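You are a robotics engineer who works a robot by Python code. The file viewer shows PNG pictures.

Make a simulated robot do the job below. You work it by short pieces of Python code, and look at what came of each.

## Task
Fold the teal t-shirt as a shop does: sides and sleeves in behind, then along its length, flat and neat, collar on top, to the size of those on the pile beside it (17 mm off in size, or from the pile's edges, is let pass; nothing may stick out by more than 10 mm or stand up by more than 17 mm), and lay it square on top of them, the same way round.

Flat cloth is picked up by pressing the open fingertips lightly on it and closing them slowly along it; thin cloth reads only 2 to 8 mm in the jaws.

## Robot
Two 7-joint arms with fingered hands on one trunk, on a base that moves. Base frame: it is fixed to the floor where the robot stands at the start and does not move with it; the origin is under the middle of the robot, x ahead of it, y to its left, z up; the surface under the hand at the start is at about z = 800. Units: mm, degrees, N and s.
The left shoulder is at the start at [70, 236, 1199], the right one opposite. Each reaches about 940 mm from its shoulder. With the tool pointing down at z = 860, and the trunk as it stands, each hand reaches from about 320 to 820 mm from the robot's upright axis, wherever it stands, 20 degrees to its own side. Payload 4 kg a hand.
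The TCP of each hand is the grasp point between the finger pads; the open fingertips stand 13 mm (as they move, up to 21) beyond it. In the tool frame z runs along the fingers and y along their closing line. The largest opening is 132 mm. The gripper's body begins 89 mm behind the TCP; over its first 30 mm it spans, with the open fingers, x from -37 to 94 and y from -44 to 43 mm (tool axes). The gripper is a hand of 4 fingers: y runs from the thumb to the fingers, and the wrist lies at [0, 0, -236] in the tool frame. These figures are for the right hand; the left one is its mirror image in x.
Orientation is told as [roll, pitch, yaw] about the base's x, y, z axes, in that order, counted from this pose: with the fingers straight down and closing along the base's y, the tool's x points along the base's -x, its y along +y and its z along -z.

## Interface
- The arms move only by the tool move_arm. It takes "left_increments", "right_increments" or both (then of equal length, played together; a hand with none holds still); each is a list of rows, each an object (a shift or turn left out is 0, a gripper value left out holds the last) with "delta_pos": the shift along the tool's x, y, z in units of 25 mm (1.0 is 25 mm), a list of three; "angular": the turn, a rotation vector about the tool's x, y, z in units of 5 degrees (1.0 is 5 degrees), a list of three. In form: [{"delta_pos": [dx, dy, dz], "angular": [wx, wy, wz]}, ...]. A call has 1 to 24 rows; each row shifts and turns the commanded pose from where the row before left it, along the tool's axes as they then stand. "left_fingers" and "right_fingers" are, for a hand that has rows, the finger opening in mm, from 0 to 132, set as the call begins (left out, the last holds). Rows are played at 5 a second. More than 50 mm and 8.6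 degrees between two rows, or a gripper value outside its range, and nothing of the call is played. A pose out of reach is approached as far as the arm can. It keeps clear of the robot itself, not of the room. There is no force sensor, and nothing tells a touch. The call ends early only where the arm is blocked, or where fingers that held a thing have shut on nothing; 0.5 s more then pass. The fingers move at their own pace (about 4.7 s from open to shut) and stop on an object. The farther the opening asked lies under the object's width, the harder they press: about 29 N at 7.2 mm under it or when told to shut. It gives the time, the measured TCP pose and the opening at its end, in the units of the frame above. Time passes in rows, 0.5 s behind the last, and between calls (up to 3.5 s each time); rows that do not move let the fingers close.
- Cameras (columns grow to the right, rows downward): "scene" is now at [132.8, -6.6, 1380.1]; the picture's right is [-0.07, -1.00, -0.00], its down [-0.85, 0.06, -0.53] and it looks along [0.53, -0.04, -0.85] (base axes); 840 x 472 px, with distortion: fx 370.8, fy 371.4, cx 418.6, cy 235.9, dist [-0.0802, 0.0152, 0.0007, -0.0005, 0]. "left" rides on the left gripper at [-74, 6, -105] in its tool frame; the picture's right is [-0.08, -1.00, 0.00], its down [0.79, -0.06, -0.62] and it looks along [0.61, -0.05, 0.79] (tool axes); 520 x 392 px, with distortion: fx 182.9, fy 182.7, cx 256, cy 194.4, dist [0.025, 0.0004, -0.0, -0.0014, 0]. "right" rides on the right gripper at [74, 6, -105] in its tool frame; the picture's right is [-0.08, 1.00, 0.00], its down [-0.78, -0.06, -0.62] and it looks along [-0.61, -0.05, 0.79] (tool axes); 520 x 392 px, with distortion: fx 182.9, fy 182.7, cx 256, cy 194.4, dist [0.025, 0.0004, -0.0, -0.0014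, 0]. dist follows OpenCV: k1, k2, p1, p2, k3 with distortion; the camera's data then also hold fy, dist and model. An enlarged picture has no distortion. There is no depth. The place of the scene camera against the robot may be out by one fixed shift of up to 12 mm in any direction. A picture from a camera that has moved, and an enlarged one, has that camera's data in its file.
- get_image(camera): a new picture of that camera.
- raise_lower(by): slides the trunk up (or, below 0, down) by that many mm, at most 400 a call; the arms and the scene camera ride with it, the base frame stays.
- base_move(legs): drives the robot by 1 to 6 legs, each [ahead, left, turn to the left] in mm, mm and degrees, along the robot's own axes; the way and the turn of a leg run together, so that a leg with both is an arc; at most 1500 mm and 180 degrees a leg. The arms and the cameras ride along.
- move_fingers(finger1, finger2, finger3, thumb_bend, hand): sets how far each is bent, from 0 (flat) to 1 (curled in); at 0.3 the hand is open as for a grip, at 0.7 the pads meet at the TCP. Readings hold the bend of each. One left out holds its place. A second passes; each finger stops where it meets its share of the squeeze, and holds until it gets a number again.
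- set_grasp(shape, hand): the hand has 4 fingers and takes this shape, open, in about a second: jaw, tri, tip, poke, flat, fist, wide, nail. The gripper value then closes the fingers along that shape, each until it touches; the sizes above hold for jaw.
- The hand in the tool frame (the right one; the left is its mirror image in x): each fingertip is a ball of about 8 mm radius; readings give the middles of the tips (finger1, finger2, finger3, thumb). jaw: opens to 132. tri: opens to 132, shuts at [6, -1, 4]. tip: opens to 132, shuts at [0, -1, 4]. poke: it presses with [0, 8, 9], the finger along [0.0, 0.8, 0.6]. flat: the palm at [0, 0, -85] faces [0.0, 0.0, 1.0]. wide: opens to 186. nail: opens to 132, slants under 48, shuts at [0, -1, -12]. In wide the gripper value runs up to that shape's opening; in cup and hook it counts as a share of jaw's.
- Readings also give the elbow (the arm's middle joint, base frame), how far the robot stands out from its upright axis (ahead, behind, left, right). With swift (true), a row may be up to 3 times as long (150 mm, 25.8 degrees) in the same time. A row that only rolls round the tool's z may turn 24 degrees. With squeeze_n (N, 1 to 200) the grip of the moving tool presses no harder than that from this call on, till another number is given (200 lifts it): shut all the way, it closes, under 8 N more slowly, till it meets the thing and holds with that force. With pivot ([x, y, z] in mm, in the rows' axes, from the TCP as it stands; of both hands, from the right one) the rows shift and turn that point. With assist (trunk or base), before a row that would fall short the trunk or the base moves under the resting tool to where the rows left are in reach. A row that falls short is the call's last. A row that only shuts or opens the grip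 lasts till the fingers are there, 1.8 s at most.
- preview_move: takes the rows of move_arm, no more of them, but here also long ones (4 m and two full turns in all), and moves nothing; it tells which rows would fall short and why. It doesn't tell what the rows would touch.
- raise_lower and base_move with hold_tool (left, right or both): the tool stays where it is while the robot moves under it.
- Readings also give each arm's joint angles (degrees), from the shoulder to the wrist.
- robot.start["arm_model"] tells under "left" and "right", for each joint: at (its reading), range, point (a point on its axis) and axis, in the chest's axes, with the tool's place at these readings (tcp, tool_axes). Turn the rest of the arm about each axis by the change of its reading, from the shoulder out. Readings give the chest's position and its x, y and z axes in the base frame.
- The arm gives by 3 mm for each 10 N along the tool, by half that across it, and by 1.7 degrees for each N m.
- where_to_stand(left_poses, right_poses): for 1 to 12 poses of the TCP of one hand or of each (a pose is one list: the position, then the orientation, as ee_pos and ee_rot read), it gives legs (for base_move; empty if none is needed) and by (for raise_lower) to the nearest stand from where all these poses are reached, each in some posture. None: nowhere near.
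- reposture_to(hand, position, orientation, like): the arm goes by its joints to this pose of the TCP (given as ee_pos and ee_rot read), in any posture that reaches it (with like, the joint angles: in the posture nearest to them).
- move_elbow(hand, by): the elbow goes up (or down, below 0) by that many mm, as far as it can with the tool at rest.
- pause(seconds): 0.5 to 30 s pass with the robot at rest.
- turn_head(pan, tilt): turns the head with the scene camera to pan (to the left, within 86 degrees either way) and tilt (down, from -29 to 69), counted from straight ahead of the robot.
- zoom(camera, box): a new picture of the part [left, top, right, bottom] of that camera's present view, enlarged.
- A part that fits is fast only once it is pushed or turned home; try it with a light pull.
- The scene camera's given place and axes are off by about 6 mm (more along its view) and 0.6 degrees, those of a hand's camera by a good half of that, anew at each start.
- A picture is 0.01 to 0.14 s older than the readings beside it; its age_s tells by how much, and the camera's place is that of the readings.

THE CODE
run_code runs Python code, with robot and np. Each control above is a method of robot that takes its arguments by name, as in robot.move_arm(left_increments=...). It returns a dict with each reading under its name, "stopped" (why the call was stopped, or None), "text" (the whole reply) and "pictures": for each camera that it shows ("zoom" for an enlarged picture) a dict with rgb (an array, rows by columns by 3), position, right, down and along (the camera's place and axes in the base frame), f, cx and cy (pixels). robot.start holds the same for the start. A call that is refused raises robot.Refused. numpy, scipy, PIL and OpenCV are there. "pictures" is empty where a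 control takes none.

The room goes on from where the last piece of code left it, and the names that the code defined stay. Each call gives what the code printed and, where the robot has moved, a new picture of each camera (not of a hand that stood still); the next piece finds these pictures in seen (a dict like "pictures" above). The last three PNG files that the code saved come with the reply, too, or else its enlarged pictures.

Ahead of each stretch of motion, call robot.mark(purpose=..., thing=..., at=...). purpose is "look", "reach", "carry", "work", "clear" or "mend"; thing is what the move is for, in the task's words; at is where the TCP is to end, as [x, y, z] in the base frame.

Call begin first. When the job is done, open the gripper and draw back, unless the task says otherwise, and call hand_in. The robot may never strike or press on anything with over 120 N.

Request:
begin()

```text
The code runs in /workdir/runs/start0.
clock: 0.0
left_ee_pos: [394.5, 105.2, 1024.0]
left_ee_rot: [0.5, 0.5, 0.1]
left_grip_width: 131.9
left_shape: jaw
left_bend: [0.3, 0.3, 0.3, 0.3]
left_fingertips: [[-22.6, 73.3, 4.4], [0.1, 73.9, 5.0], [22.8, 73.6, 5.3], [-0.4, -76.0, 4.7]]
left_joint angles: [131.1, 29.2, -108.9, 127.8, -70.0, 29.7, -82.2]
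left_elbow: [316.0, 378.9, 1400.0]
right_ee_pos: [514.8, -325.7, 1065.9]
right_ee_rot: [-0.5, 0.1, 0.2]
right_grip_width: 131.9
right_shape: jaw
right_bend: [0.3, 0.3, 0.3, 0.3]
right_fingertips: [[23.3, 74.3, 5.3], [-0.1, 73.9, 4.6], [-22.9, 74.2, 5.2], [-0.5, -74.5, 3.8]]
right_joint angles: [-35.5, 138.3, 41.5, 102.4, -75.8, 34.9, 47.9]
right_elbow: [247.9, -451.0, 1408.3]
trunk travel left (down, up): [-678.0, 262.0]
robot x, y, heading: [3.4, 0.1, 0.1]
stands out: [570.0, 290.0, 450.0, 540.0]
chest position: [3.9, -0.6, 1198.5]
chest axes: [[1.0, 0.0, -0.0032], [0.0, 1.0, 0.0006], [0.0032, -0.0006, 1.0]]
head pan, tilt: [-4.2, 57.8]
at 0 s; pictures: scene, right, left
```

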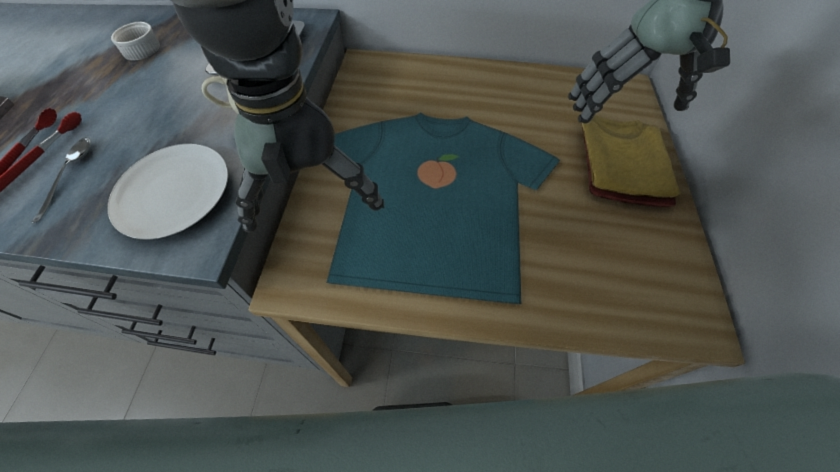

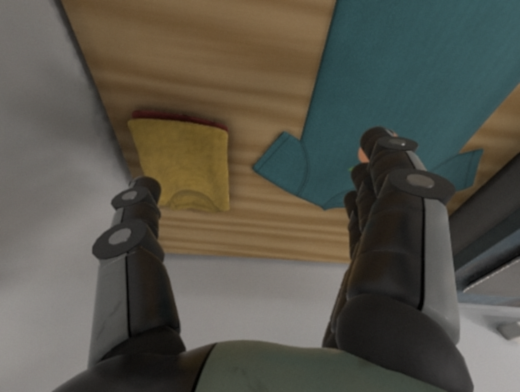

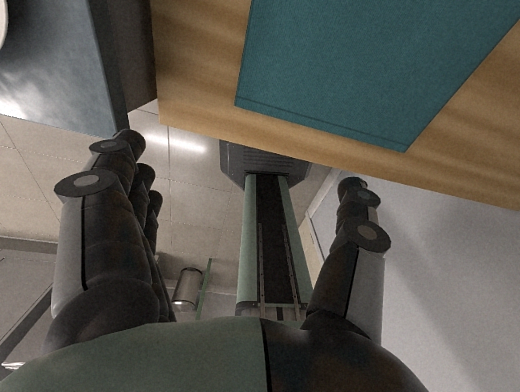

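```python
import json
s=robot.start
print(s.keys())
for k,v in s.items():
    if k not in('pictures','text'): print(k, v)
for c,p in s['pictures'].items():
    print(c,{k:(v if k!='rgb' else v.shape) for k,v in p.items()})
z1=robot.zoom(camera='scene',box=[540,90,720,230])
z2=robot.zoom(camera='scene',box=[290,90,590,320])
print({k:(v if k!='rgb' else v.shape) for k,v in z1['pictures']['zoom'].items()})
print(z1['text'])
```

```text
dict_keys(['stopped', 'text', 'clock', 'left_ee_pos', 'left_ee_rot', 'left_grip_width', 'left_shape', 'left_bend', 'left_fingertips', 'left_joint angles', 'left_elbow', 'right_ee_pos', 'right_ee_rot', 'right_grip_width', 'right_shape', 'right_bend', 'right_fingertips', 'right_joint angles', 'right_elbow', 'trunk travel left (down, up)', 'robot x, y, heading', 'stands out', 'chest position', 'chest axes', 'head pan, tilt', 'pictures', 'arm_model'])
stopped None
clock 0.0
left_ee_pos [394.5, 105.2, 1024.0]
left_ee_rot [0.5, 0.5, 0.1]
left_grip_width 131.9
left_shape jaw
left_bend [0.3, 0.3, 0.3, 0.3]
left_fingertips [[-22.6, 73.3, 4.4], [0.1, 73.9, 5.0], [22.8, 73.6, 5.3], [-0.4, -76.0, 4.7]]
left_joint angles [131.1, 29.2, -108.9, 127.8, -70.0, 29.7, -82.2]
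left_elbow [316.0, 378.9, 1400.0]
right_ee_pos [514.8, -325.7, 1065.9]
right_ee_rot [-0.5, 0.1, 0.2]
right_grip_width 131.9
right_shape jaw
right_bend [0.3, 0.3, 0.3, 0.3]
right_fingertips [[23.3, 74.3, 5.3], [-0.1, 73.9, 4.6], [-22.9, 74.2, 5.2], [-0.5, -74.5, 3.8]]
right_joint angles [-35.5, 138.3, 41.5, 102.4, -75.8, 34.9, 47.9]
right_elbow [247.9, -451.0, 1408.3]
trunk travel left (down, up) [-678.0, 262.0]
robot x, y, heading [3.4, 0.1, 0.1]
stands out [570.0, 290.0, 450.0, 540.0]
chest position [3.9, -0.6, 1198.5]
chest axes [[1.0, 0.0, -0.0032], [0.0, 1.0, 0.0006], [0.0032, -0.0006, 1.0]]
head pan, tilt [-4.2, 57.8]
arm_model {'left': {'at': [131.12, 29.24, -108.9, 127.83, -69.98, 29.7, -82.2], 'range': [[-66.0, 170.0], [-23.0, 147.0], [-147.0, 147.0], [2.0, 144.0], [-84.0, 84.0], [-115.0, 115.0], [-172.0, 172.0]], 'point': [[66.1, 163.0, 0.4], [66.1, 236.2, 0.3], [134.4, 287.2, 60.3], [311.4, 380.1, 202.3], [350.0, 109.7, 132.6], [388.4, 104.9, 64.3], [388.3, 105.3, 9.3]], 'axis': [[0.0, -1.0, 0.0006], [-0.6601, 0.0005, 0.7512], [-0.6555, -0.4889, -0.5757], [0.5056, 0.2821, -0.8153], [-0.8618, 0.1202, -0.4929], [0.1345, 0.9909, 0.0064], [0.002, -0.0068, 1.0]], 'slides': [False, False, False, False, False, False, False], 'tcp': [387.9, 106.5, -172.0], 'tool_axes': [[-1.0, -0.0013, 0.002], [-0.0013, 1.0, 0.0068], [-0.002, 0.0068, -1.0]]}, 'right': {'at': [-35.48, 138.34, 41.49, 102.41, -75.83, 34.9, 47.88], 'range': [[-66.0, 170.0], [-23.0, 147.0], [-147.0, 147.0], [2.0, 144.0], [-84.0, 84.0], [-115.0, 115.0], [-172.0, 172.0]], 'point': [[66.1, -161.5, 0.6], [66.1, -234.8, 0.6], [111.1, -304.0, 64.2], [243.3, -450.0, 210.3], [473.2, -291.6, 171.6], [506.9, -322.2, 107.7], [507.2, -322.7, 52.7]], 'axis': [[0.0, -1.0, 0.0006], [-0.8162, 0.0004, 0.5778], [0.4317, -0.6643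, 0.6102], [-0.253, 0.5602, 0.7888], [0.6077, -0.5424, 0.5801], [0.6679, 0.7442, -0.0039], [0.0047, -0.0095, -0.9999]], 'slides': [False, False, False, False, False, False, False], 'tcp': [508.0, -324.4, -128.7], 'tool_axes': [[-1.0, -0.0037, -0.0046], [-0.0037, 0.9999, -0.0095], [0.0047, -0.0095, -0.9999]]}}
scene {'position': array([ 132.8,   -6.6, 1380.1]), 'right': array([-7.290e-02, -9.973e-01, -4.000e-04]), 'down': array([-0.8459,  0.0621, -0.5297]), 'along': array([ 0.5284, -0.0383, -0.8482]), 'f': 370.8, 'cx': 418.6, 'cy': 235.9, 'fy': 371.4, 'dist': array([-0.0802,  0.0152,  0.0007, -0.0005,  0.    ]), 'model': 'radial', 'age_s': 0.029, 'rgb': (472, 840, 3)}
right {'position': array([ 440.7, -318.1, 1171.1]), 'right': array([ 0.0744,  0.9972, -0.0074]), 'down': array([ 0.7867, -0.0542,  0.6149]), 'along': array([ 0.6129, -0.0516, -0.7885]), 'f': 182.9, 'cx': 256.0, 'cy': 194.4, 'fy': 182.7, 'dist': array([ 0.025 ,  0.0004, -0.    , -0.0014,  0.    ]), 'model': 'radial', 'age_s': 0.034, 'rgb': (392, 520, 3)}
left {'position': array([ 470.4,  110.4, 1127.5]), 'right': array([ 0.078 , -0.9969, -0.0097]), 'down': array([-0.7792, -0.067 ,  0.6232]), 'along': array([-0.622 , -0.0411, -0.782 ]), 'f': 182.9, 'cx': 256.0, 'cy': 194.4, 'fy': 182.7, 'dist': array([ 0.025 ,  0.0004, -0.    , -0.0014,  0.    ]), 'model': 'radial', 'age_s': 0.046, 'rgb': (392, 520, 3)}
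{'position': array([ 132.8,   -6.6, 1380.1]), 'right': array([-7.290e-02, -9.973e-01, -4.000e-04]), 'down': array([-0.8459,  0.0621, -0.5297]), 'along': array([ 0.5284, -0.0383, -0.8482]), 'f': 1175.1, 'cx': -284.1, 'cy': 493.3, 'age_s': 0.029, 'rgb': (475, 840, 3)}
3.17 times; it has an f, cx and cy of its own
at 0 s; pictures: 002_zoom.png, 003_zoom.png
```

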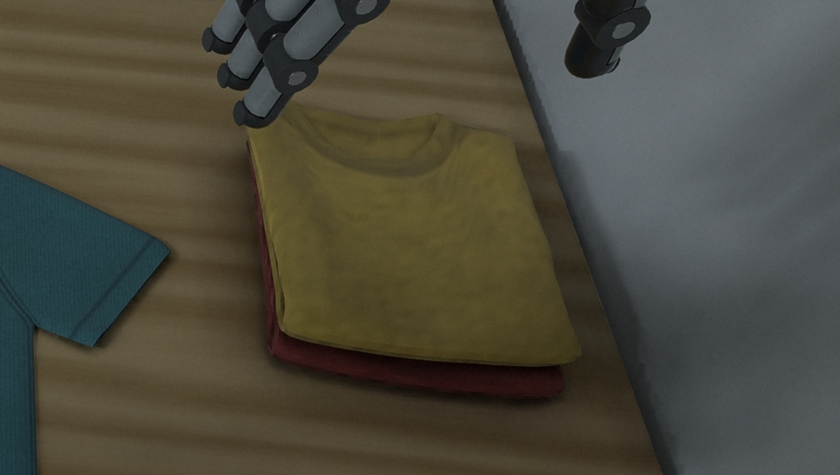

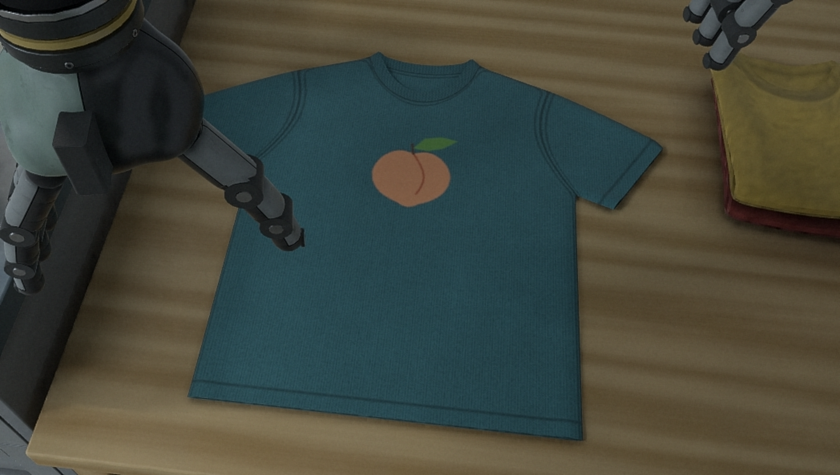

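```python
import cv2
from PIL import Image, ImageDraw
def K_of(p):
    return np.array([[p['f'],0,p['cx']],[0,p.get('fy',p['f']),p['cy']],[0,0,1.]])
def axes(p):
    R=np.array([p['right'],p['down'],p['along']],float)
    u,_,vt=np.linalg.svd(R); return u@vt
def ray(p,uv):
    uv=np.array(uv,float).reshape(-1,1,2)
    d=np.array(p.get('dist',np.zeros(5)),float)
    n=cv2.undistortPointsIter(uv,K_of(p),d,None,None,(cv2.TERM_CRITERIA_COUNT|cv2.TERM_CRITERIA_EPS,50,1e-9)).reshape(-1,2)
    return np.c_[n,np.ones(len(n))]@axes(p)
def hit(p,uv,z=800.):
    r=ray(p,uv); o=np.array(p['position'],float)
    t=(z-o[2])/r[:,2]
    return o+r*t[:,None]
def proj(p,P):
    P=np.array(P,float).reshape(-1,3)
    c=(P-np.array(p['position']))@axes(p).T
    x=c[:,0]/c[:,2]; y=c[:,1]/c[:,2]
    k1,k2,p1,p2,k3=np.array(p.get('dist',np.zeros(5)),float)
    r2=x*x+y*y; f=1+k1*r2+k2*r2*r2+k3*r2**3
    xd=x*f+2*p1*x*y+p2*(r2+2*x*x); yd=y*f+p1*(r2+2*y*y)+2*p2*x*y
    uv=np.c_[p['f']*xd+p['cx'],p.get('fy',p['f'])*yd+p['cy']]
    uv[(c[:,2]<=1)|(r2>5)]=-1e4
    return uv
def top(p,z=800.,x=(250,900),y=(-650,350),s=1.0,grid=50,name=None,gain=1.0):
    # picture: up = +x, left = +y
    H=int((x[1]-x[0])*s);W=int((y[1]-y[0])*s)
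    X=x[1]-(np.arange(H)+.5)/s; Y=y[1]-(np.arange(W)+.5)/s
    XX,YY=np.meshgrid(X,Y,indexing='ij')
    uv=proj(p,np.c_[XX.ravel(),YY.ravel(),np.full(XX.size,z)]).reshape(H,W,2).astype(np.float32)
    im=cv2.remap(p['rgb'],uv[...,0],uv[...,1],cv2.INTER_CUBIC)
    im=np.clip(im.astype(float)*gain,0,255).astype(np.uint8)
    if name:
        I=Image.fromarray(im);d=ImageDraw.Draw(I,'RGBA')
        if grid:
            for gx in range(int(np.ceil(x[0]/grid))*grid,int(x[1])+1,grid):
                r=(x[1]-gx)*s; d.line([(0,r),(W,r)],fill=(255,255,255,60)); d.text((2,r),str(gx),fill=(255,255,0,255))
            for gy in range(int(np.ceil(y[0]/grid))*grid,int(y[1])+1,grid):
                c=(y[1]-gy)*s; d.line([(c,0),(c,H)],fill=(255,255,255,60)); d.text((c+2,2),str(gy),fill=(255,255,0,255))
        I.save(name)
    return im
P0=s['pictures']
top(P0['scene'],name='a.png',gain=1.4)
top(P0['right'],name='b.png',gain=1.4)
top(P0['left'],name='c.png',gain=1.0,x=(100,750))
```

```text
at 0 s; pictures: a.png, b.png, c.png
```

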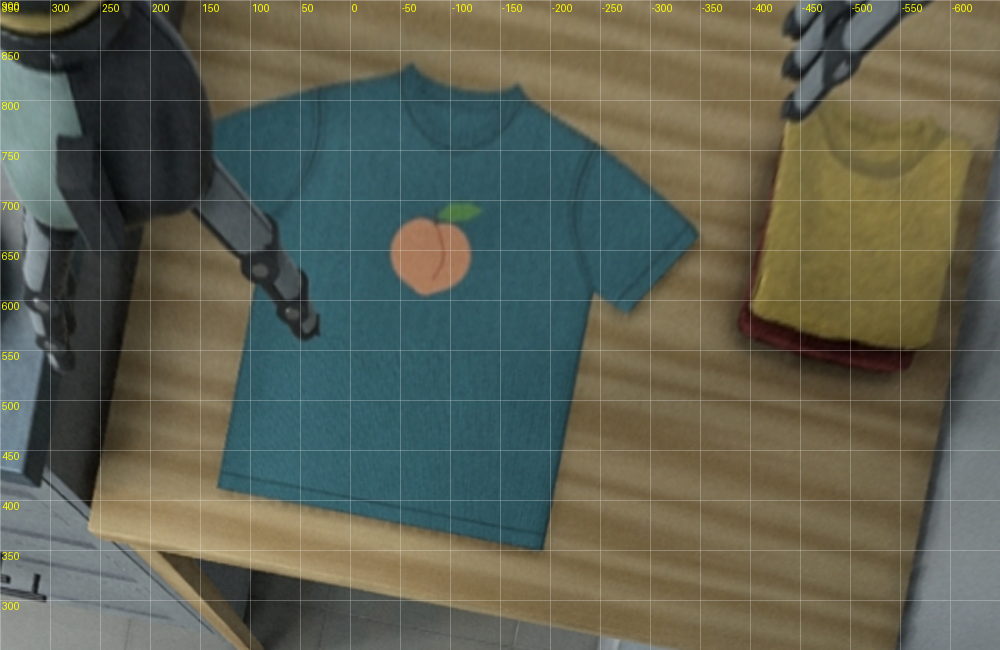

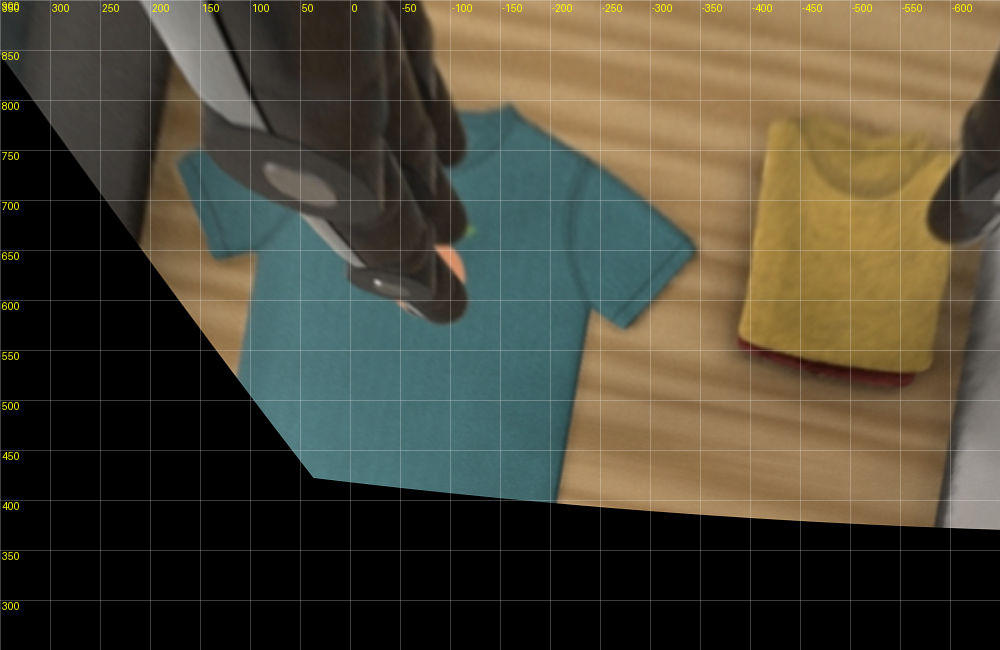

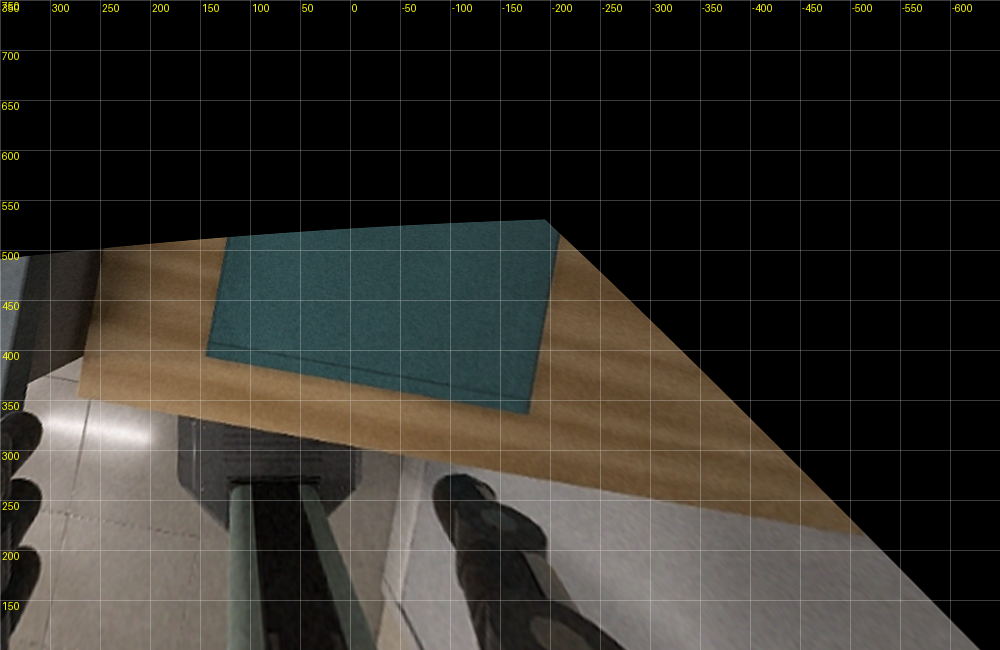

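```python
Z={}
Z['pile_s']=robot.zoom(camera='scene',box=[560,110,700,215])['pictures']['zoom']
Z['pile_r']=robot.zoom(camera='right',box=[115,100,245,225])['pictures']['zoom']
Z['hem_l']=robot.zoom(camera='left',box=[225,60,425,170])['pictures']['zoom']
for i,k in enumerate(Z):
    Image.fromarray(np.clip(Z[k]['rgb']*1.5,0,255).astype(np.uint8)).save(f'z{i}.png')
```

```text
at 0 s; pictures: z0.png, z1.png, z2.png
```

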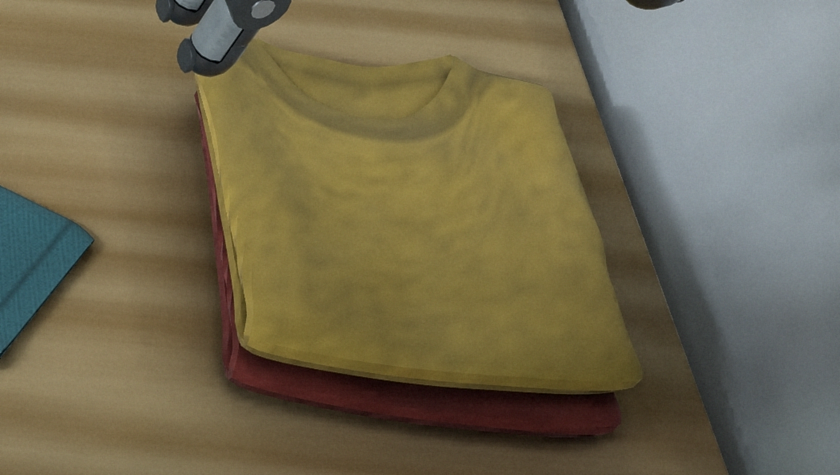

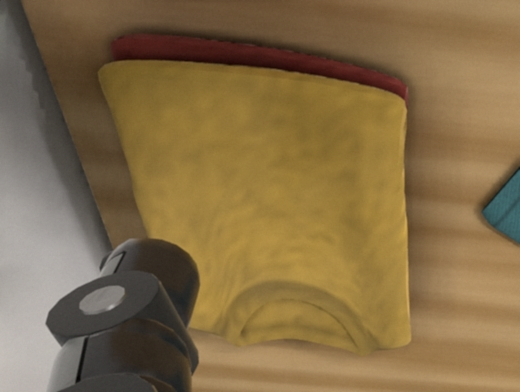

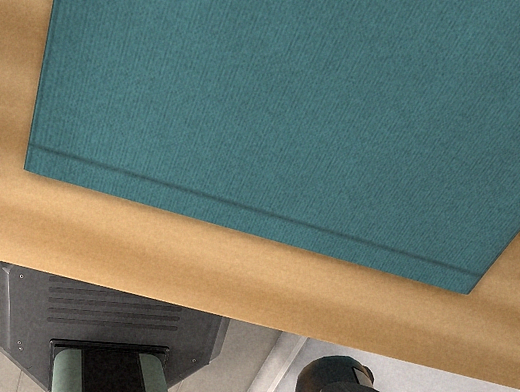

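```python
Z['collar']=robot.zoom(camera='scene',box=[400,100,570,200])['pictures']['zoom']
Z['lh']=robot.zoom(camera='scene',box=[220,130,400,240])['pictures']['zoom']
Z['rh']=robot.zoom(camera='scene',box=[555,40,715,130])['pictures']['zoom']
from scipy.spatial.transform import Rotation as Rot
R0=np.diag([-1.,1,-1])
def Rof(rpy): return Rot.from_euler('xyz',rpy,degrees=True).as_matrix()@R0
def rpy_of(R): return Rot.from_matrix(R@R0.T).as_euler('xyz',degrees=True)
def tips(r,h):
    return np.array(r[h+'_ee_pos'])+np.array(r[h+'_fingertips'])@Rof(r[h+'_ee_rot']).T
for i,k in enumerate(['collar','lh','rh']):
    I=Image.fromarray(np.clip(Z[k]['rgb']*1.6,0,255).astype(np.uint8));d=ImageDraw.Draw(I)
    for h in('left','right'):
        T=tips(s,h)
        for P,(u,v) in zip(T,proj(Z[k],T)):
            rr=8*Z[k]['f']/((P-Z[k]['position'])@Z[k]['along'])
            d.ellipse([u-rr,v-rr,u+rr,v+rr],outline=(255,0,0))
    I.save(f'z{i}.png')
```

```text
at 0 s; pictures: z0.png, z1.png, z2.png
```

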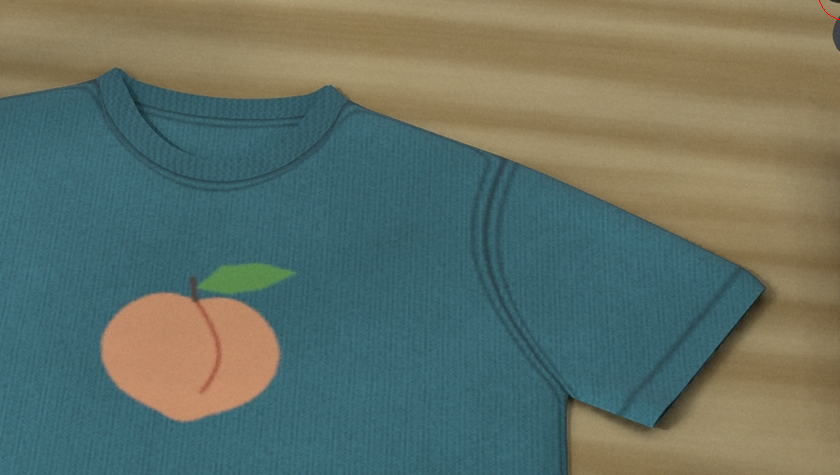

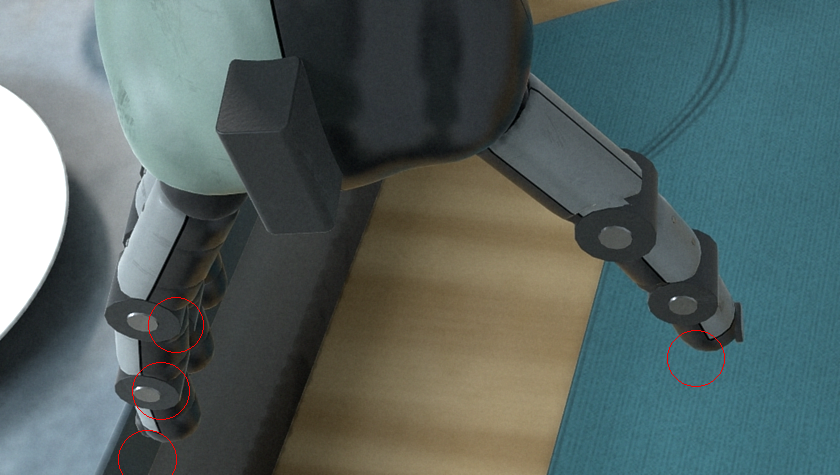

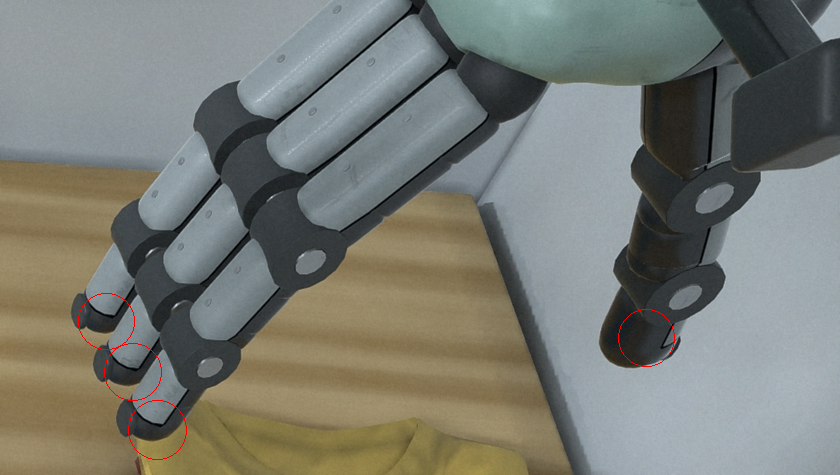

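```python
Z['shirt_s']=robot.zoom(camera='scene',box=[240,230,560,330])['pictures']['zoom']
Z['slv_r']=robot.zoom(camera='right',box=[240,110,380,220])['pictures']['zoom']
Z['tab_l']=robot.zoom(camera='left',box=[140,60,280,160])['pictures']['zoom']
def show(p,name,gain=1.5,grid=0,pts=None):
    I=Image.fromarray(np.clip(p['rgb']*gain,0,255).astype(np.uint8));d=ImageDraw.Draw(I,'RGBA')
    W,H=I.size
    if grid:
        for u in range(0,W,grid): d.line([(u,0),(u,H)],fill=(255,255,255,50)); d.text((u+2,0),str(u),fill=(255,255,0,255))
        for v in range(0,H,grid): d.line([(0,v),(W,v)],fill=(255,255,255,50)); d.text((0,v+1),str(v),fill=(255,255,0,255))
    if pts is not None:
        for u,v in pts: d.ellipse([u-3,v-3,u+3,v+3],outline=(255,0,0,255))
    I.save(name)
for i,k in enumerate(['shirt_s','slv_r','tab_l']): show(Z[k],f'z{i}.png',grid=50)
```

```text
at 0 s; pictures: z0.png, z1.png, z2.png
```

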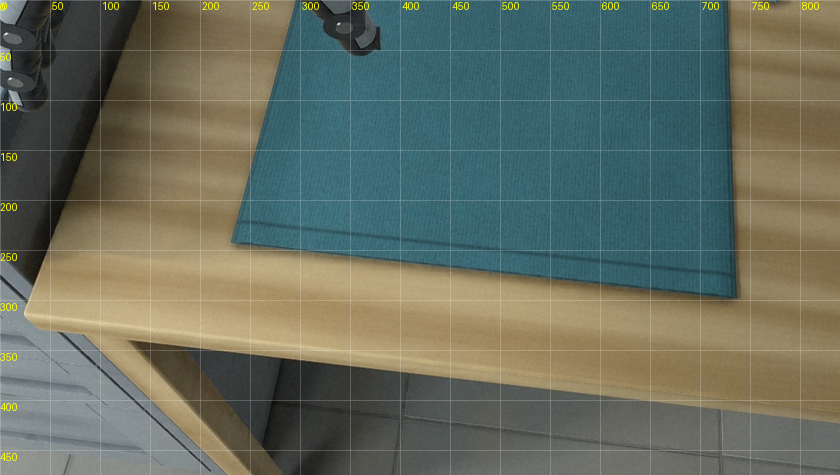

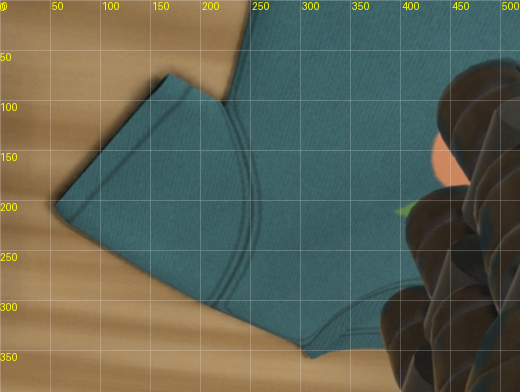

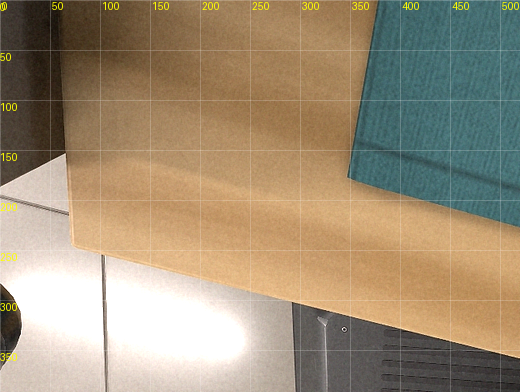

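```python
from scipy.optimize import least_squares
def adj(p,dp,dr):
    q=dict(p); A=axes(p)
    # errors in the camera's own axes
    q['position']=np.array(p['position'])+np.array(dp)@A
    A2=Rot.from_rotvec(np.radians(dr)).as_matrix().T@A
    q['right'],q['down'],q['along']=A2
    return q
obs=[ # name, height over the table, [(cam,pic,uv)]
('hemL',4,[('scene','shirt_s',(231,242)),('left','tab_l',(347,178)),('left','hem_l',(24,170))]),
('hemR',4,[('scene','shirt_s',(736,297)),('left','hem_l',(468,294))]),
('tabFL',-1,[('scene','shirt_s',(24,313)),('left','tab_l',(73,246))]),
('slvTip',4,[('scene','collar',(765,288)),('right','slv_r',(54,205))]),
('slvLow',4,[('scene','collar',(655,427)),('right','slv_r',(169,73))]),
('pit',4,[('scene','collar',(568,396)),('right','slv_r',(223,103))]),
('colR',4,[('scene','collar',(331,86)),('right','slv_r',(311,358))]),
('leaf',4,[('scene','collar',(297,272)),('right','slv_r',(394,212))]),
('pNR',None,[('scene','pile_s',(641,380)),('right','pile_r',(99,71))]),
('pNL',None,[('scene','pile_s',(243,345)),('right','pile_r',(405,100))]),
('pColR',None,[('scene','pile_s',(452,55)),('right','pile_r',(243,346))]),
]
TL=tips(s,'left');TR=tips(s,'right')
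ft=[('left',TL[3],'lh',(706,322)),('left',TL[2],'lh',(168,412)),('right',TR[0],'rh',(155,412)),('right',TR[1],'rh',(130,357)),('right',TR[2],'rh',(100,305)),('right',TR[3],'rh',(629,338))]
print(TL,TR)
X0=[hit(Z[o[2][0][1]],o[2][0][2],804)[0] for o in obs]
def unpack(x):
    return dict(scene=(x[0:3],x[3:6]),left=(x[6:9],x[9:12]),right=(x[12:15],x[15:18])),dict(left=x[18:21],right=x[21:24]),x[24],x[25:].reshape(-1,3)
def res(x):
    C,Aoff,zt,X=unpack(x); r=[]
    r+=list(C['scene'][0]/8)+list(C['scene'][1]/.5)
    for h in('left','right'): r+=list(C[h][0]/2.5)+list(C[h][1]/.35)+list(Aoff[h]/2.5)
    r.append((zt-800)/6)
    for (n,hh,L),P in zip(obs,X):
        if hh is not None: r.append((P[2]-zt-hh)/1.5)
        for c,k,uv in L:
            q=adj(Z[k],*C[c])
            if c!='scene': q['position']=q['position']+Aoff[c]
            r+=list((proj(q,P)[0]-uv)/(2 if hh is not None else 5))
    for h,P,k,uv in ft:
        r+=list((proj(adj(Z[k],*C['scene']),P+Aoff[h])[0]-uv)/4)
    return np.array(r)
sol=least_squares(res,np.r_[np.zeros(24),800,np.ravel(X0)])
C,Aoff,zt,X=unpack(sol.x)
np.set_printoptions(precision=1,suppress=True,linewidth=150)
print(sol.cost,C,Aoff,zt)
for o,P in zip(obs,X): print(o[0],P)
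print(sol.fun)
cov=np.linalg.inv(sol.jac.T@sol.jac); print(np.sqrt(np.diag(cov))[:31])
```

```text
[[ 416.93829706  178.57487967 1020.04274606]
 [ 394.23294966  179.14046532 1019.64611983]
 [ 371.53172688  178.8034731  1019.54161717]
 [ 394.98575181   29.24464067 1018.63367586]] [[ 491.2306119  -251.53090041 1059.99249543]
 [ 514.63303635 -251.8430888  1060.65511764]
 [ 537.43078212 -251.46875488 1060.01272995]
 [ 515.5546583  -400.22814391 1062.74940372]]
13.325049419582655 {'scene': (array([-2.6,  7.7, -9.5]), array([-0.3,  0.1, -0.7])), 'left': (array([ 4.9,  0.3, -0.9]), array([-0. ,  0.7,  0.4])), 'right': (array([0.5, 0.7, 1.5]), array([-0.1, -0.1,  0.2]))} {'left': array([-0.2, -0.4,  1.2]), 'right': array([ 1.3,  0. , -1.7])} 800.4280430065486
hemL [394.2 133.8 804.1]
hemR [ 335.4 -192.4  804.1]
tabFL [353.7 262.4 799.8]
slvTip [ 650.1 -345.4  804.2]
slvLow [ 571.4 -274.7  805.1]
pit [ 591.9 -242.   803.7]
colR [ 796.2 -163.4  804.5]
leaf [ 670.9 -130.5  805.1]
pNR [ 527.3 -552.9  831.9]
pNL [ 558.1 -381.2  830.4]
pColR [ 729.7 -538.3  843.8]
[-0.3  1.  -1.2 -0.7  0.2 -1.4  2.   0.1 -0.4 -0.1  1.9  1.1 -0.1 -0.2  0.5  0.2  0.3  0.6 -0.2 -0.2  0.5  0.5  0.  -0.7  0.1 -0.2 -0.5 -0.2  0.3
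  0.1 -0.  -0.  -0.2 -0.4  0.1  0.5  0.2  0.3 -0.1  0.3  0.1 -0.2 -0.2  0.1 -0.2  0.2 -0.2  0.4 -0.4  0.2 -0.5  0.1 -0.5  0.6  0.1  0.8  0.3  0.
 -0.  -0.  -0.1 -0.1  0.4 -0.3  0.1 -0.5 -0.   0.2  0.   0.2  0.   0.2  0.2  0.3  0.2 -0.3 -0.3 -0.4 -0.5  0.5 -0.2  0.3  0.  -0.9  0.6 -0.4  0.1
  0.9  0.8  0.4 -1.7]
[3.1 3.3 3.  0.3 0.3 0.2 1.9 2.2 1.8 0.3 0.3 0.3 2.  2.  2.1 0.3 0.3 0.3 2.1 2.  2.  2.1 2.  2.  3.4 2.6 2.7 3.6 2.6 2.7 3.6]
at 0 s; pictures: none, as the robot has not moved
```

```python
CAL={k:(C[k][0].copy(),C[k][1].copy()) for k in C}
AO={k:Aoff[k].copy() for k in Aoff}
def cal(p,c):
    q=adj(p,*CAL[c])
    if c!='scene': q['position']=q['position']+AO[c]
    return q
TH=np.radians(-10.2)
EU=np.array([np.cos(TH),np.sin(TH),0]);EV=np.array([-np.sin(TH),np.cos(TH),0]);EZ=np.array([0,0,1.])
O=np.array([364.8,-29.3,0.])   # middle of the hem at the start
def W(u,v,z): return O+u*EU+v*EV+z*EZ
def T(P):
    P=np.array(P,float)-O; return np.stack([P@EU,P@EV,P@EZ],-1)
def topT(p,z=803.,u=(-100,650),v=(-650,400),s=1.0,grid=50,name=None,gain=1.4,marks=None):
    H=int((u[1]-u[0])*s);Wd=int((v[1]-v[0])*s)
    U=u[1]-(np.arange(H)+.5)/s; V=v[1]-(np.arange(Wd)+.5)/s
    UU,VV=np.meshgrid(U,V,indexing='ij')
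    P=O+UU.reshape(-1,1)*EU+VV.reshape(-1,1)*EV+z*EZ
    uv=proj(p,P).reshape(H,Wd,2).astype(np.float32)
    im=cv2.remap(p['rgb'],uv[...,0],uv[...,1],cv2.INTER_CUBIC)
    im=np.clip(im.astype(float)*gain,0,255).astype(np.uint8)
    if name:
        I=Image.fromarray(im);d=ImageDraw.Draw(I,'RGBA')
        if grid:
            for g in range(int(np.ceil(u[0]/grid))*grid,int(u[1])+1,grid):
                r=(u[1]-g)*s; d.line([(0,r),(Wd,r)],fill=(255,255,255,55)); d.text((2,r),str(g),fill=(255,255,0,255))
            for g in range(int(np.ceil(v[0]/grid))*grid,int(v[1])+1,grid):
                c=(v[1]-g)*s; d.line([(c,0),(c,H)],fill=(255,255,255,55)); d.text((c+2,2),str(g),fill=(255,255,0,255))
        if marks is not None:
            for a,b in marks:
                c=(v[1]-b)*s;r=(u[1]-a)*s; d.ellipse([c-3,r-3,c+3,r+3],outline=(255,0,0,255))
        I.save(name)
    return im
for o,P in zip(obs,X): print(o[0],T(P))
print('robot',T([3.4,0,0]))
topT(cal(P0['scene'],'scene'),name='a.png')
topT(cal(Z['pile_s'],'scene'),z=835,u=(200,520),v=(-560,-240),s=2.5,grid=20,name='b.png')
topT(cal(Z['pile_r'],'right'),z=835,u=(200,520),v=(-560,-240),s=2.5,grid=20,name='c.png')
```

```text
hemL [  0.  165.7 804.1]
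hemR [  -0.  -165.7  804.1]
tabFL [-62.6 285.1 799.8]
slvTip [ 336.8 -260.6  804.2]
slvLow [ 246.8 -205.   805.1]
pit [ 261.2 -169.1  803.7]
colR [448.4 -55.6 804.5]
leaf [319.2 -45.4 805.1]
pNR [ 252.7 -486.5  831.9]
pNL [ 252.6 -312.1  830.4]
pColR [ 449.3 -436.3  843.8]
robot [-360.9  -35.2    0. ]
at 0 s; pictures: a.png, b.png, c.png
```

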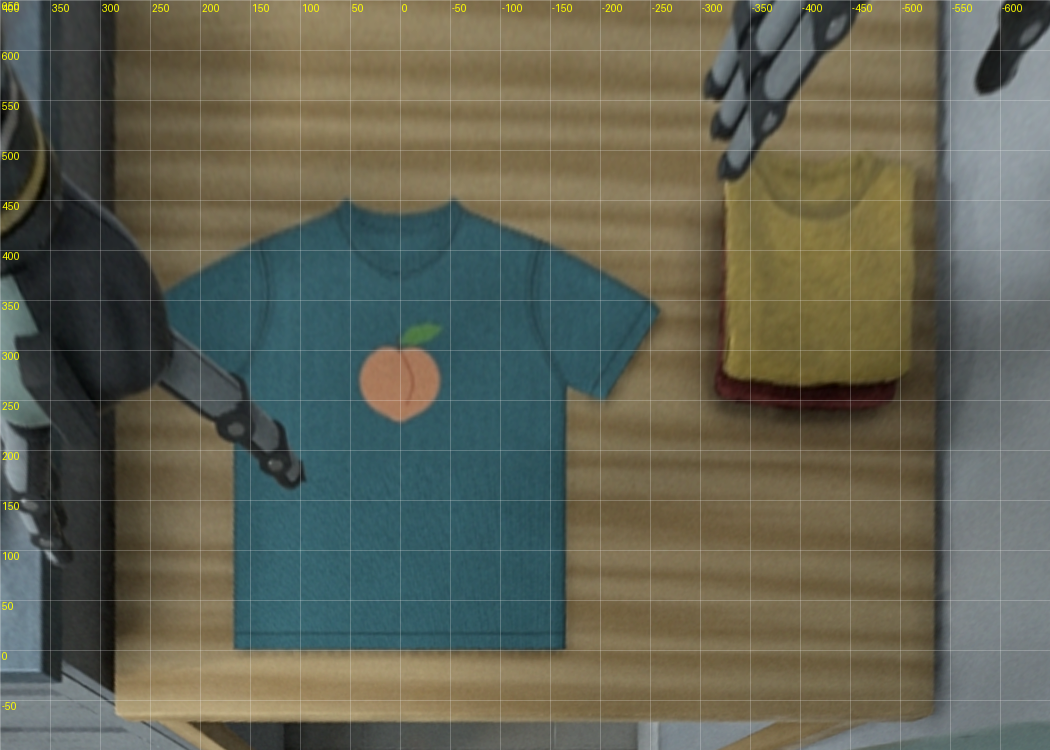

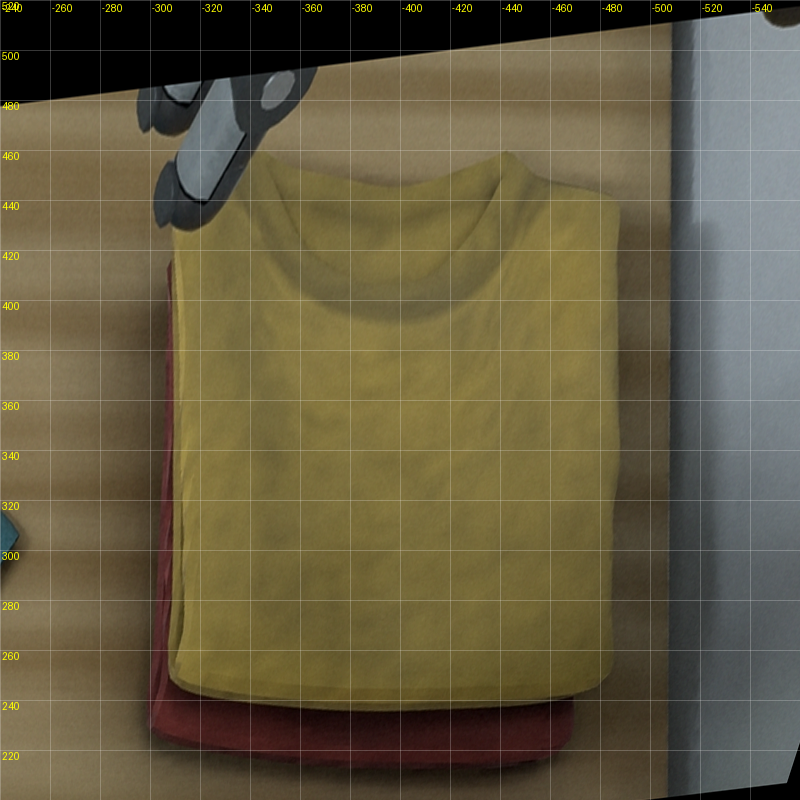

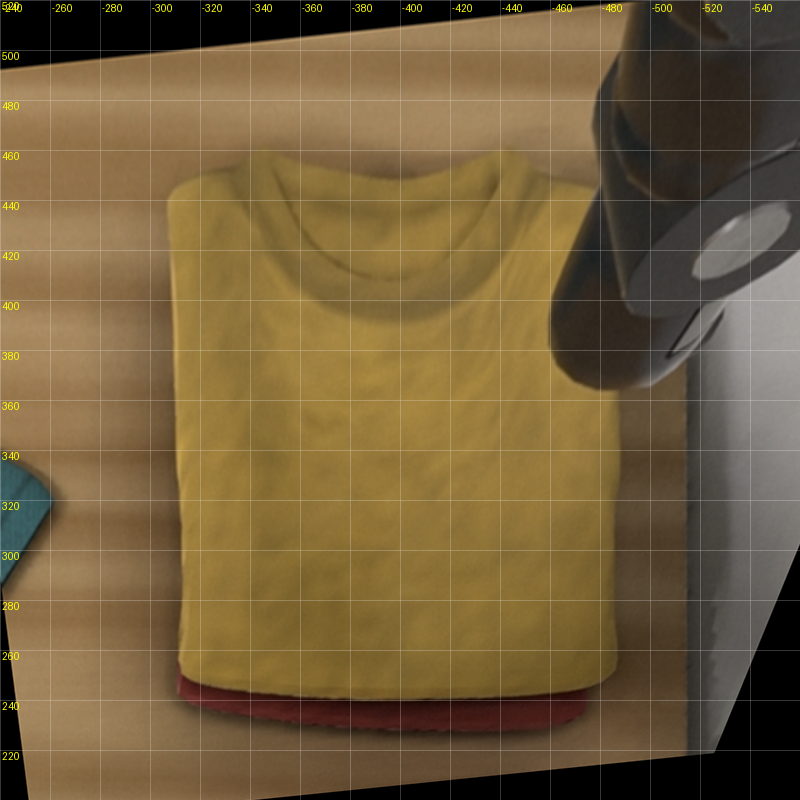

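```python
AM=s['arm_model']
def fk(h,q,r=None):
    m=AM[h]; Rc=np.eye(3); tc=np.zeros(3); pts=[]
    for a0,p,ax,qq in zip(m['at'],m['point'],m['axis'],q):
        p=np.array(p);ax=np.array(ax);ax=ax/np.linalg.norm(ax)
        pts.append(Rc@p+tc)
        Rj=Rot.from_rotvec(ax*np.radians(qq-a0)).as_matrix()
        tc=Rc@(p-Rj@p)+tc; Rc=Rc@Rj
    tcp=Rc@np.array(m['tcp'])+tc; Rt=Rc@np.array(m['tool_axes']).T
    pts=np.array(pts)
    if r is not None:
        A=np.array(r['chest axes']).T; c=np.array(r['chest position'])
        return A@tcp+c,A@Rt,pts@A.T+c
    return tcp,Rt,pts
for h in('left','right'):
    p,Rt,pts=fk(h,s[h+'_joint angles'],s); print(p,rpy_of(Rt)); print(T(pts))
RT=np.array([EU,EV,EZ]).T
def ori(yaw=0,tu=0,tv=0):
    # yaw in table axes; tu: wrist leans to +u, tv: wrist leans to +v (degrees)
    return RT@Rot.from_rotvec(np.radians([-tv,tu,0])).as_matrix()@Rot.from_euler('z',yaw,degrees=True).as_matrix()@R0
def rows_between(poses,p0,Rr0):
    out=[];p=np.array(p0,float);R=Rr0
    for pn,Rn in poses:
        out.append({'delta_pos':[float(a) for a in R.T@(pn-p)/25],'angular':[float(a) for a in np.degrees(Rot.from_matrix(R.T@Rn).as_rotvec())/5]})
        p,R=np.array(pn,float),Rn
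    return out
cur={h:(np.array(s[h+'_ee_pos']),Rof(s[h+'_ee_rot'])) for h in('left','right')}
def pv(L=None,Rr=None):
    kw={}
    if L: kw['left_increments']=rows_between(L,*cur['left'])
    if Rr: kw['right_increments']=rows_between(Rr,*cur['right'])
    return robot.preview_move(**kw)
path=[(-88,880,0),(-88,820,0),(-88,1000,0),(-88,1170,0),(90,990,0),(-88,825,-30)]
r=pv([(W(22,v,z),ori(0,0,t)) for v,z,t in path],[(W(403,v,z),ori(0,0,t)) for v,z,t in path])
print(r)
```

```text
[ 391.3  105.9 1025.2] [0.5 0.3 0.1]
[[-324.1  136.5 1198.8]
 [-337.   208.5 1198.7]
 [-278.6  270.7 1258.5]
 [-120.3  393.4 1400. ]
 [ -34.7  134.1 1330. ]
 [   3.7  136.2 1261.5]
 [   3.4  136.6 1206.5]]
[ 511.6 -324.9 1067.8] [-0.5 -0.1  0.2]
[[-266.6 -182.9 1198.8]
 [-253.6 -255.  1198.7]
 [-196.9 -315.2 1262.1]
 [ -40.4 -435.7 1407.6]
 [ 157.7 -239.1 1368.3]
 [ 196.1 -263.2 1304.3]
 [ 196.3 -263.6 1249.3]]
{'stopped': None, 'text': "left hand would fall short: row 6 (row 6: the arm would meet the robot's body; short by 85.0 mm and 11.0 degrees; no clear posture reaches the last pose from here; it does with the base -71.0 mm ahead and -71.0 to the left and the trunk moved by 150.0; it does with the tool turned by [-15.0, 3.0, 0.0] degrees about the base axes; with assist the robot looks for a place from which the rows are in reach)\nright hand would fall short: row 1, 2, 3, 4, 5, 6 (row 1: joint 1, 2, 5 at its end (1 is at the shoulder); short by 194.0 mm and 6.0 degrees; another posture of the arm reaches the last pose; with assist the robot looks for a place from which the rows are in reach)\nleft fingertips at the last pose, as now bent (base frame): [[404.0, -58.0, 858.0], [382.0, -54.0, 858.0], [359.0, -50.0, 858.0], [359.0, -182.0, 784.0]]\nright fingertips at the last pose, as now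 bent (base frame): [[734.0, -117.0, 859.0], [757.0, -121.0, 859.0], [779.0, -125.0, 859.0], [734.0, -249.0, 785.0]]", 'left hand would fall short': "row 6 (row 6: the arm would meet the robot's body; short by 85.0 mm and 11.0 degrees; no clear posture reaches the last pose from here; it does with the base -71.0 mm ahead and -71.0 to the left and the trunk moved by 150.0; it does with the tool turned by [-15.0, 3.0, 0.0] degrees about the base axes; with assist the robot looks for a place from which the rows are in reach)", 'right hand would fall short': 'row 1, 2, 3, 4, 5, 6 (row 1: joint 1, 2, 5 at its end (1 is at the shoulder); short by 194.0 mm and 6.0 degrees; another posture of the arm reaches the last pose; with assist the robot looks for a place from which the rows are in reach)', 'left fingertips at the last pose, as now bent (base frame)': [[404.0, -58.0, 858.0], [382.0, -54.0, 858.0], [359.0, -50.0, 858.0], [359.0, -182.0, 784.0]], 'right fingertips at the last pose, as now bent (base frame)': [[734.0, -117.0, 859.0], [757.0, -121.0, 859.0], [779.0, -125.0, 859.0], [734.0, -249.0, 785.0]], 'pictures': {}}
at 0 s; pictures: scene
```

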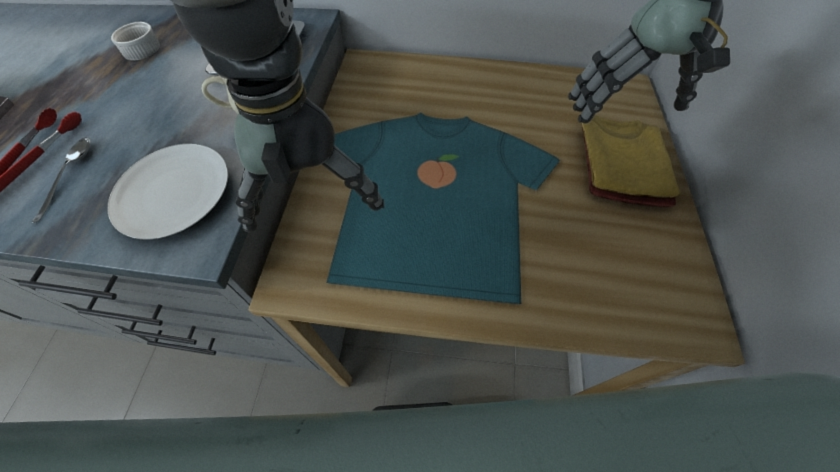

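```python
sc=cal(P0['scene'],'scene'); lc=cal(P0['left'],'left')
print('leg L foot',T(hit(sc,[(347,386),(352,378)],0)))
print('wall foot',T(hit(sc,[(570,392),(568,355),(583,392)],0)))
print('table far',T(hit(sc,[(346,49),(648,75),(744,362)],800)))
for z in (860,900,930): print('counter corner',z,T(hit(sc,[(219,281),(339,10)],z)))
print('counter foot',T(hit(sc,[(335,365),(120,335)],0)))
Z['base']=robot.zoom(camera='left',box=[170,120,370,340])['pictures']['zoom']
show(Z['base'],'a.png',gain=1.2,grid=50)
Z['cnt']=robot.zoom(camera='scene',box=[120,0,420,400])['pictures']['zoom']
show(Z['cnt'],'b.png',gain=1.3,grid=50)
for h in('left','right'):
    for q in ([0]*7,[0,0,0,90,0,0,0],[90,0,0,0,0,0,0]):
        p,Rt,pts=fk(h,q); print(h,q,p,pts.round().tolist(),Rt.round(2).tolist())
```

```text
leg L foot [[-45.7 250.    0. ]
 [-16.4 237.8   0. ]]
wall foot [[  20.4 -542.4    0. ]
 [ 152.9 -545.3    0. ]
 [  24.7 -589.9    0. ]]
table far [[ 694.1  288.2  800. ]
 [ 698.3 -541.3  800. ]
 [ -61.7 -535.7  800. ]]
counter corner 860 [[-42.4 317.4 860. ]
 [787.9 321.1 860. ]]
counter corner 900 [[-57.8 291.8 900. ]
 [709.2 295.3 900. ]]
counter corner 930 [[-69.3 272.7 930. ]
 [650.1 275.9 930. ]]
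counter foot [[  20.8  308.6    0. ]
 [  13.8 1179.3    0. ]]
left [0, 0, 0, 0, 0, 0, 0] [  69.2  235.7 -942. ] [[66.0, 163.0, 0.0], [66.0, 236.0, 0.0], [66.0, 236.0, -104.0], [99.0, 236.0, -347.0], [68.0, 236.0, -627.0], [68.0, 236.0, -706.0], [69.0, 236.0, -761.0]] [[-0.0, 1.0, 0.0], [1.0, 0.0, -0.0], [-0.0, 0.0, -1.0]]
left [0, 0, 0, 90, 0, 0, 0] [ 693.7  236.1 -376.4] [[66.0, 163.0, 0.0], [66.0, 236.0, 0.0], [66.0, 236.0, -104.0], [99.0, 236.0, -347.0], [379.0, 236.0, -377.0], [457.0, 236.0, -377.0], [512.0, 236.0, -377.0]] [[0.0, -0.0, 1.0], [1.0, 0.0, -0.0], [-0.0, 1.0, 0.0]]
left [90, 0, 0, 0, 0, 0, 0] [1008.4  236.3    3.4] [[66.0, 163.0, 0.0], [66.0, 236.0, 0.0], [170.0, 236.0, 1.0], [413.0, 236.0, 33.0], [694.0, 236.0, 2.0], [772.0, 236.0, 3.0], [827.0, 236.0, 3.0]] [[0.0, -0.0, 1.0], [1.0, 0.0, -0.0], [-0.0, 1.0, 0.0]]
right [0, 0, 0, 0, 0, 0, 0] [  69.3 -235.5 -941.8] [[66.0, -162.0, 1.0], [66.0, -235.0, 1.0], [66.0, -235.0, -104.0], [99.0, -235.0, -347.0], [68.0, -235.0, -627.0], [69.0, -235.0, -705.0], [69.0, -235.0, -760.0]] [[0.0, 1.0, 0.0], [1.0, -0.0, -0.0], [-0.0, 0.0, -1.0]]
right [0, 0, 0, 90, 0, 0, 0] [ 693.8 -235.1 -376.1] [[66.0, -162.0, 1.0], [66.0, -235.0, 1.0], [66.0, -235.0, -104.0], [99.0, -235.0, -347.0], [379.0, -235.0, -377.0], [457.0, -235.0, -377.0], [512.0, -235.0, -377.0]] [[-0.0, -0.0, 1.0], [1.0, 0.0, -0.0], [-0.0, 1.0, 0.0]]
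right [90, 0, 0, 0, 0, 0, 0] [1008.5 -235.     3.8] [[66.0, -162.0, 1.0], [66.0, -235.0, 1.0], [170.0, -235.0, 1.0], [413.0, -235.0, 33.0], [694.0, -235.0, 3.0], [772.0, -235.0, 3.0], [827.0, -235.0, 3.0]] [[0.0, -0.0, 1.0], [1.0, 0.0, -0.0], [-0.0, 1.0, 0.0]]
at 0 s; pictures: a.png, b.png
```

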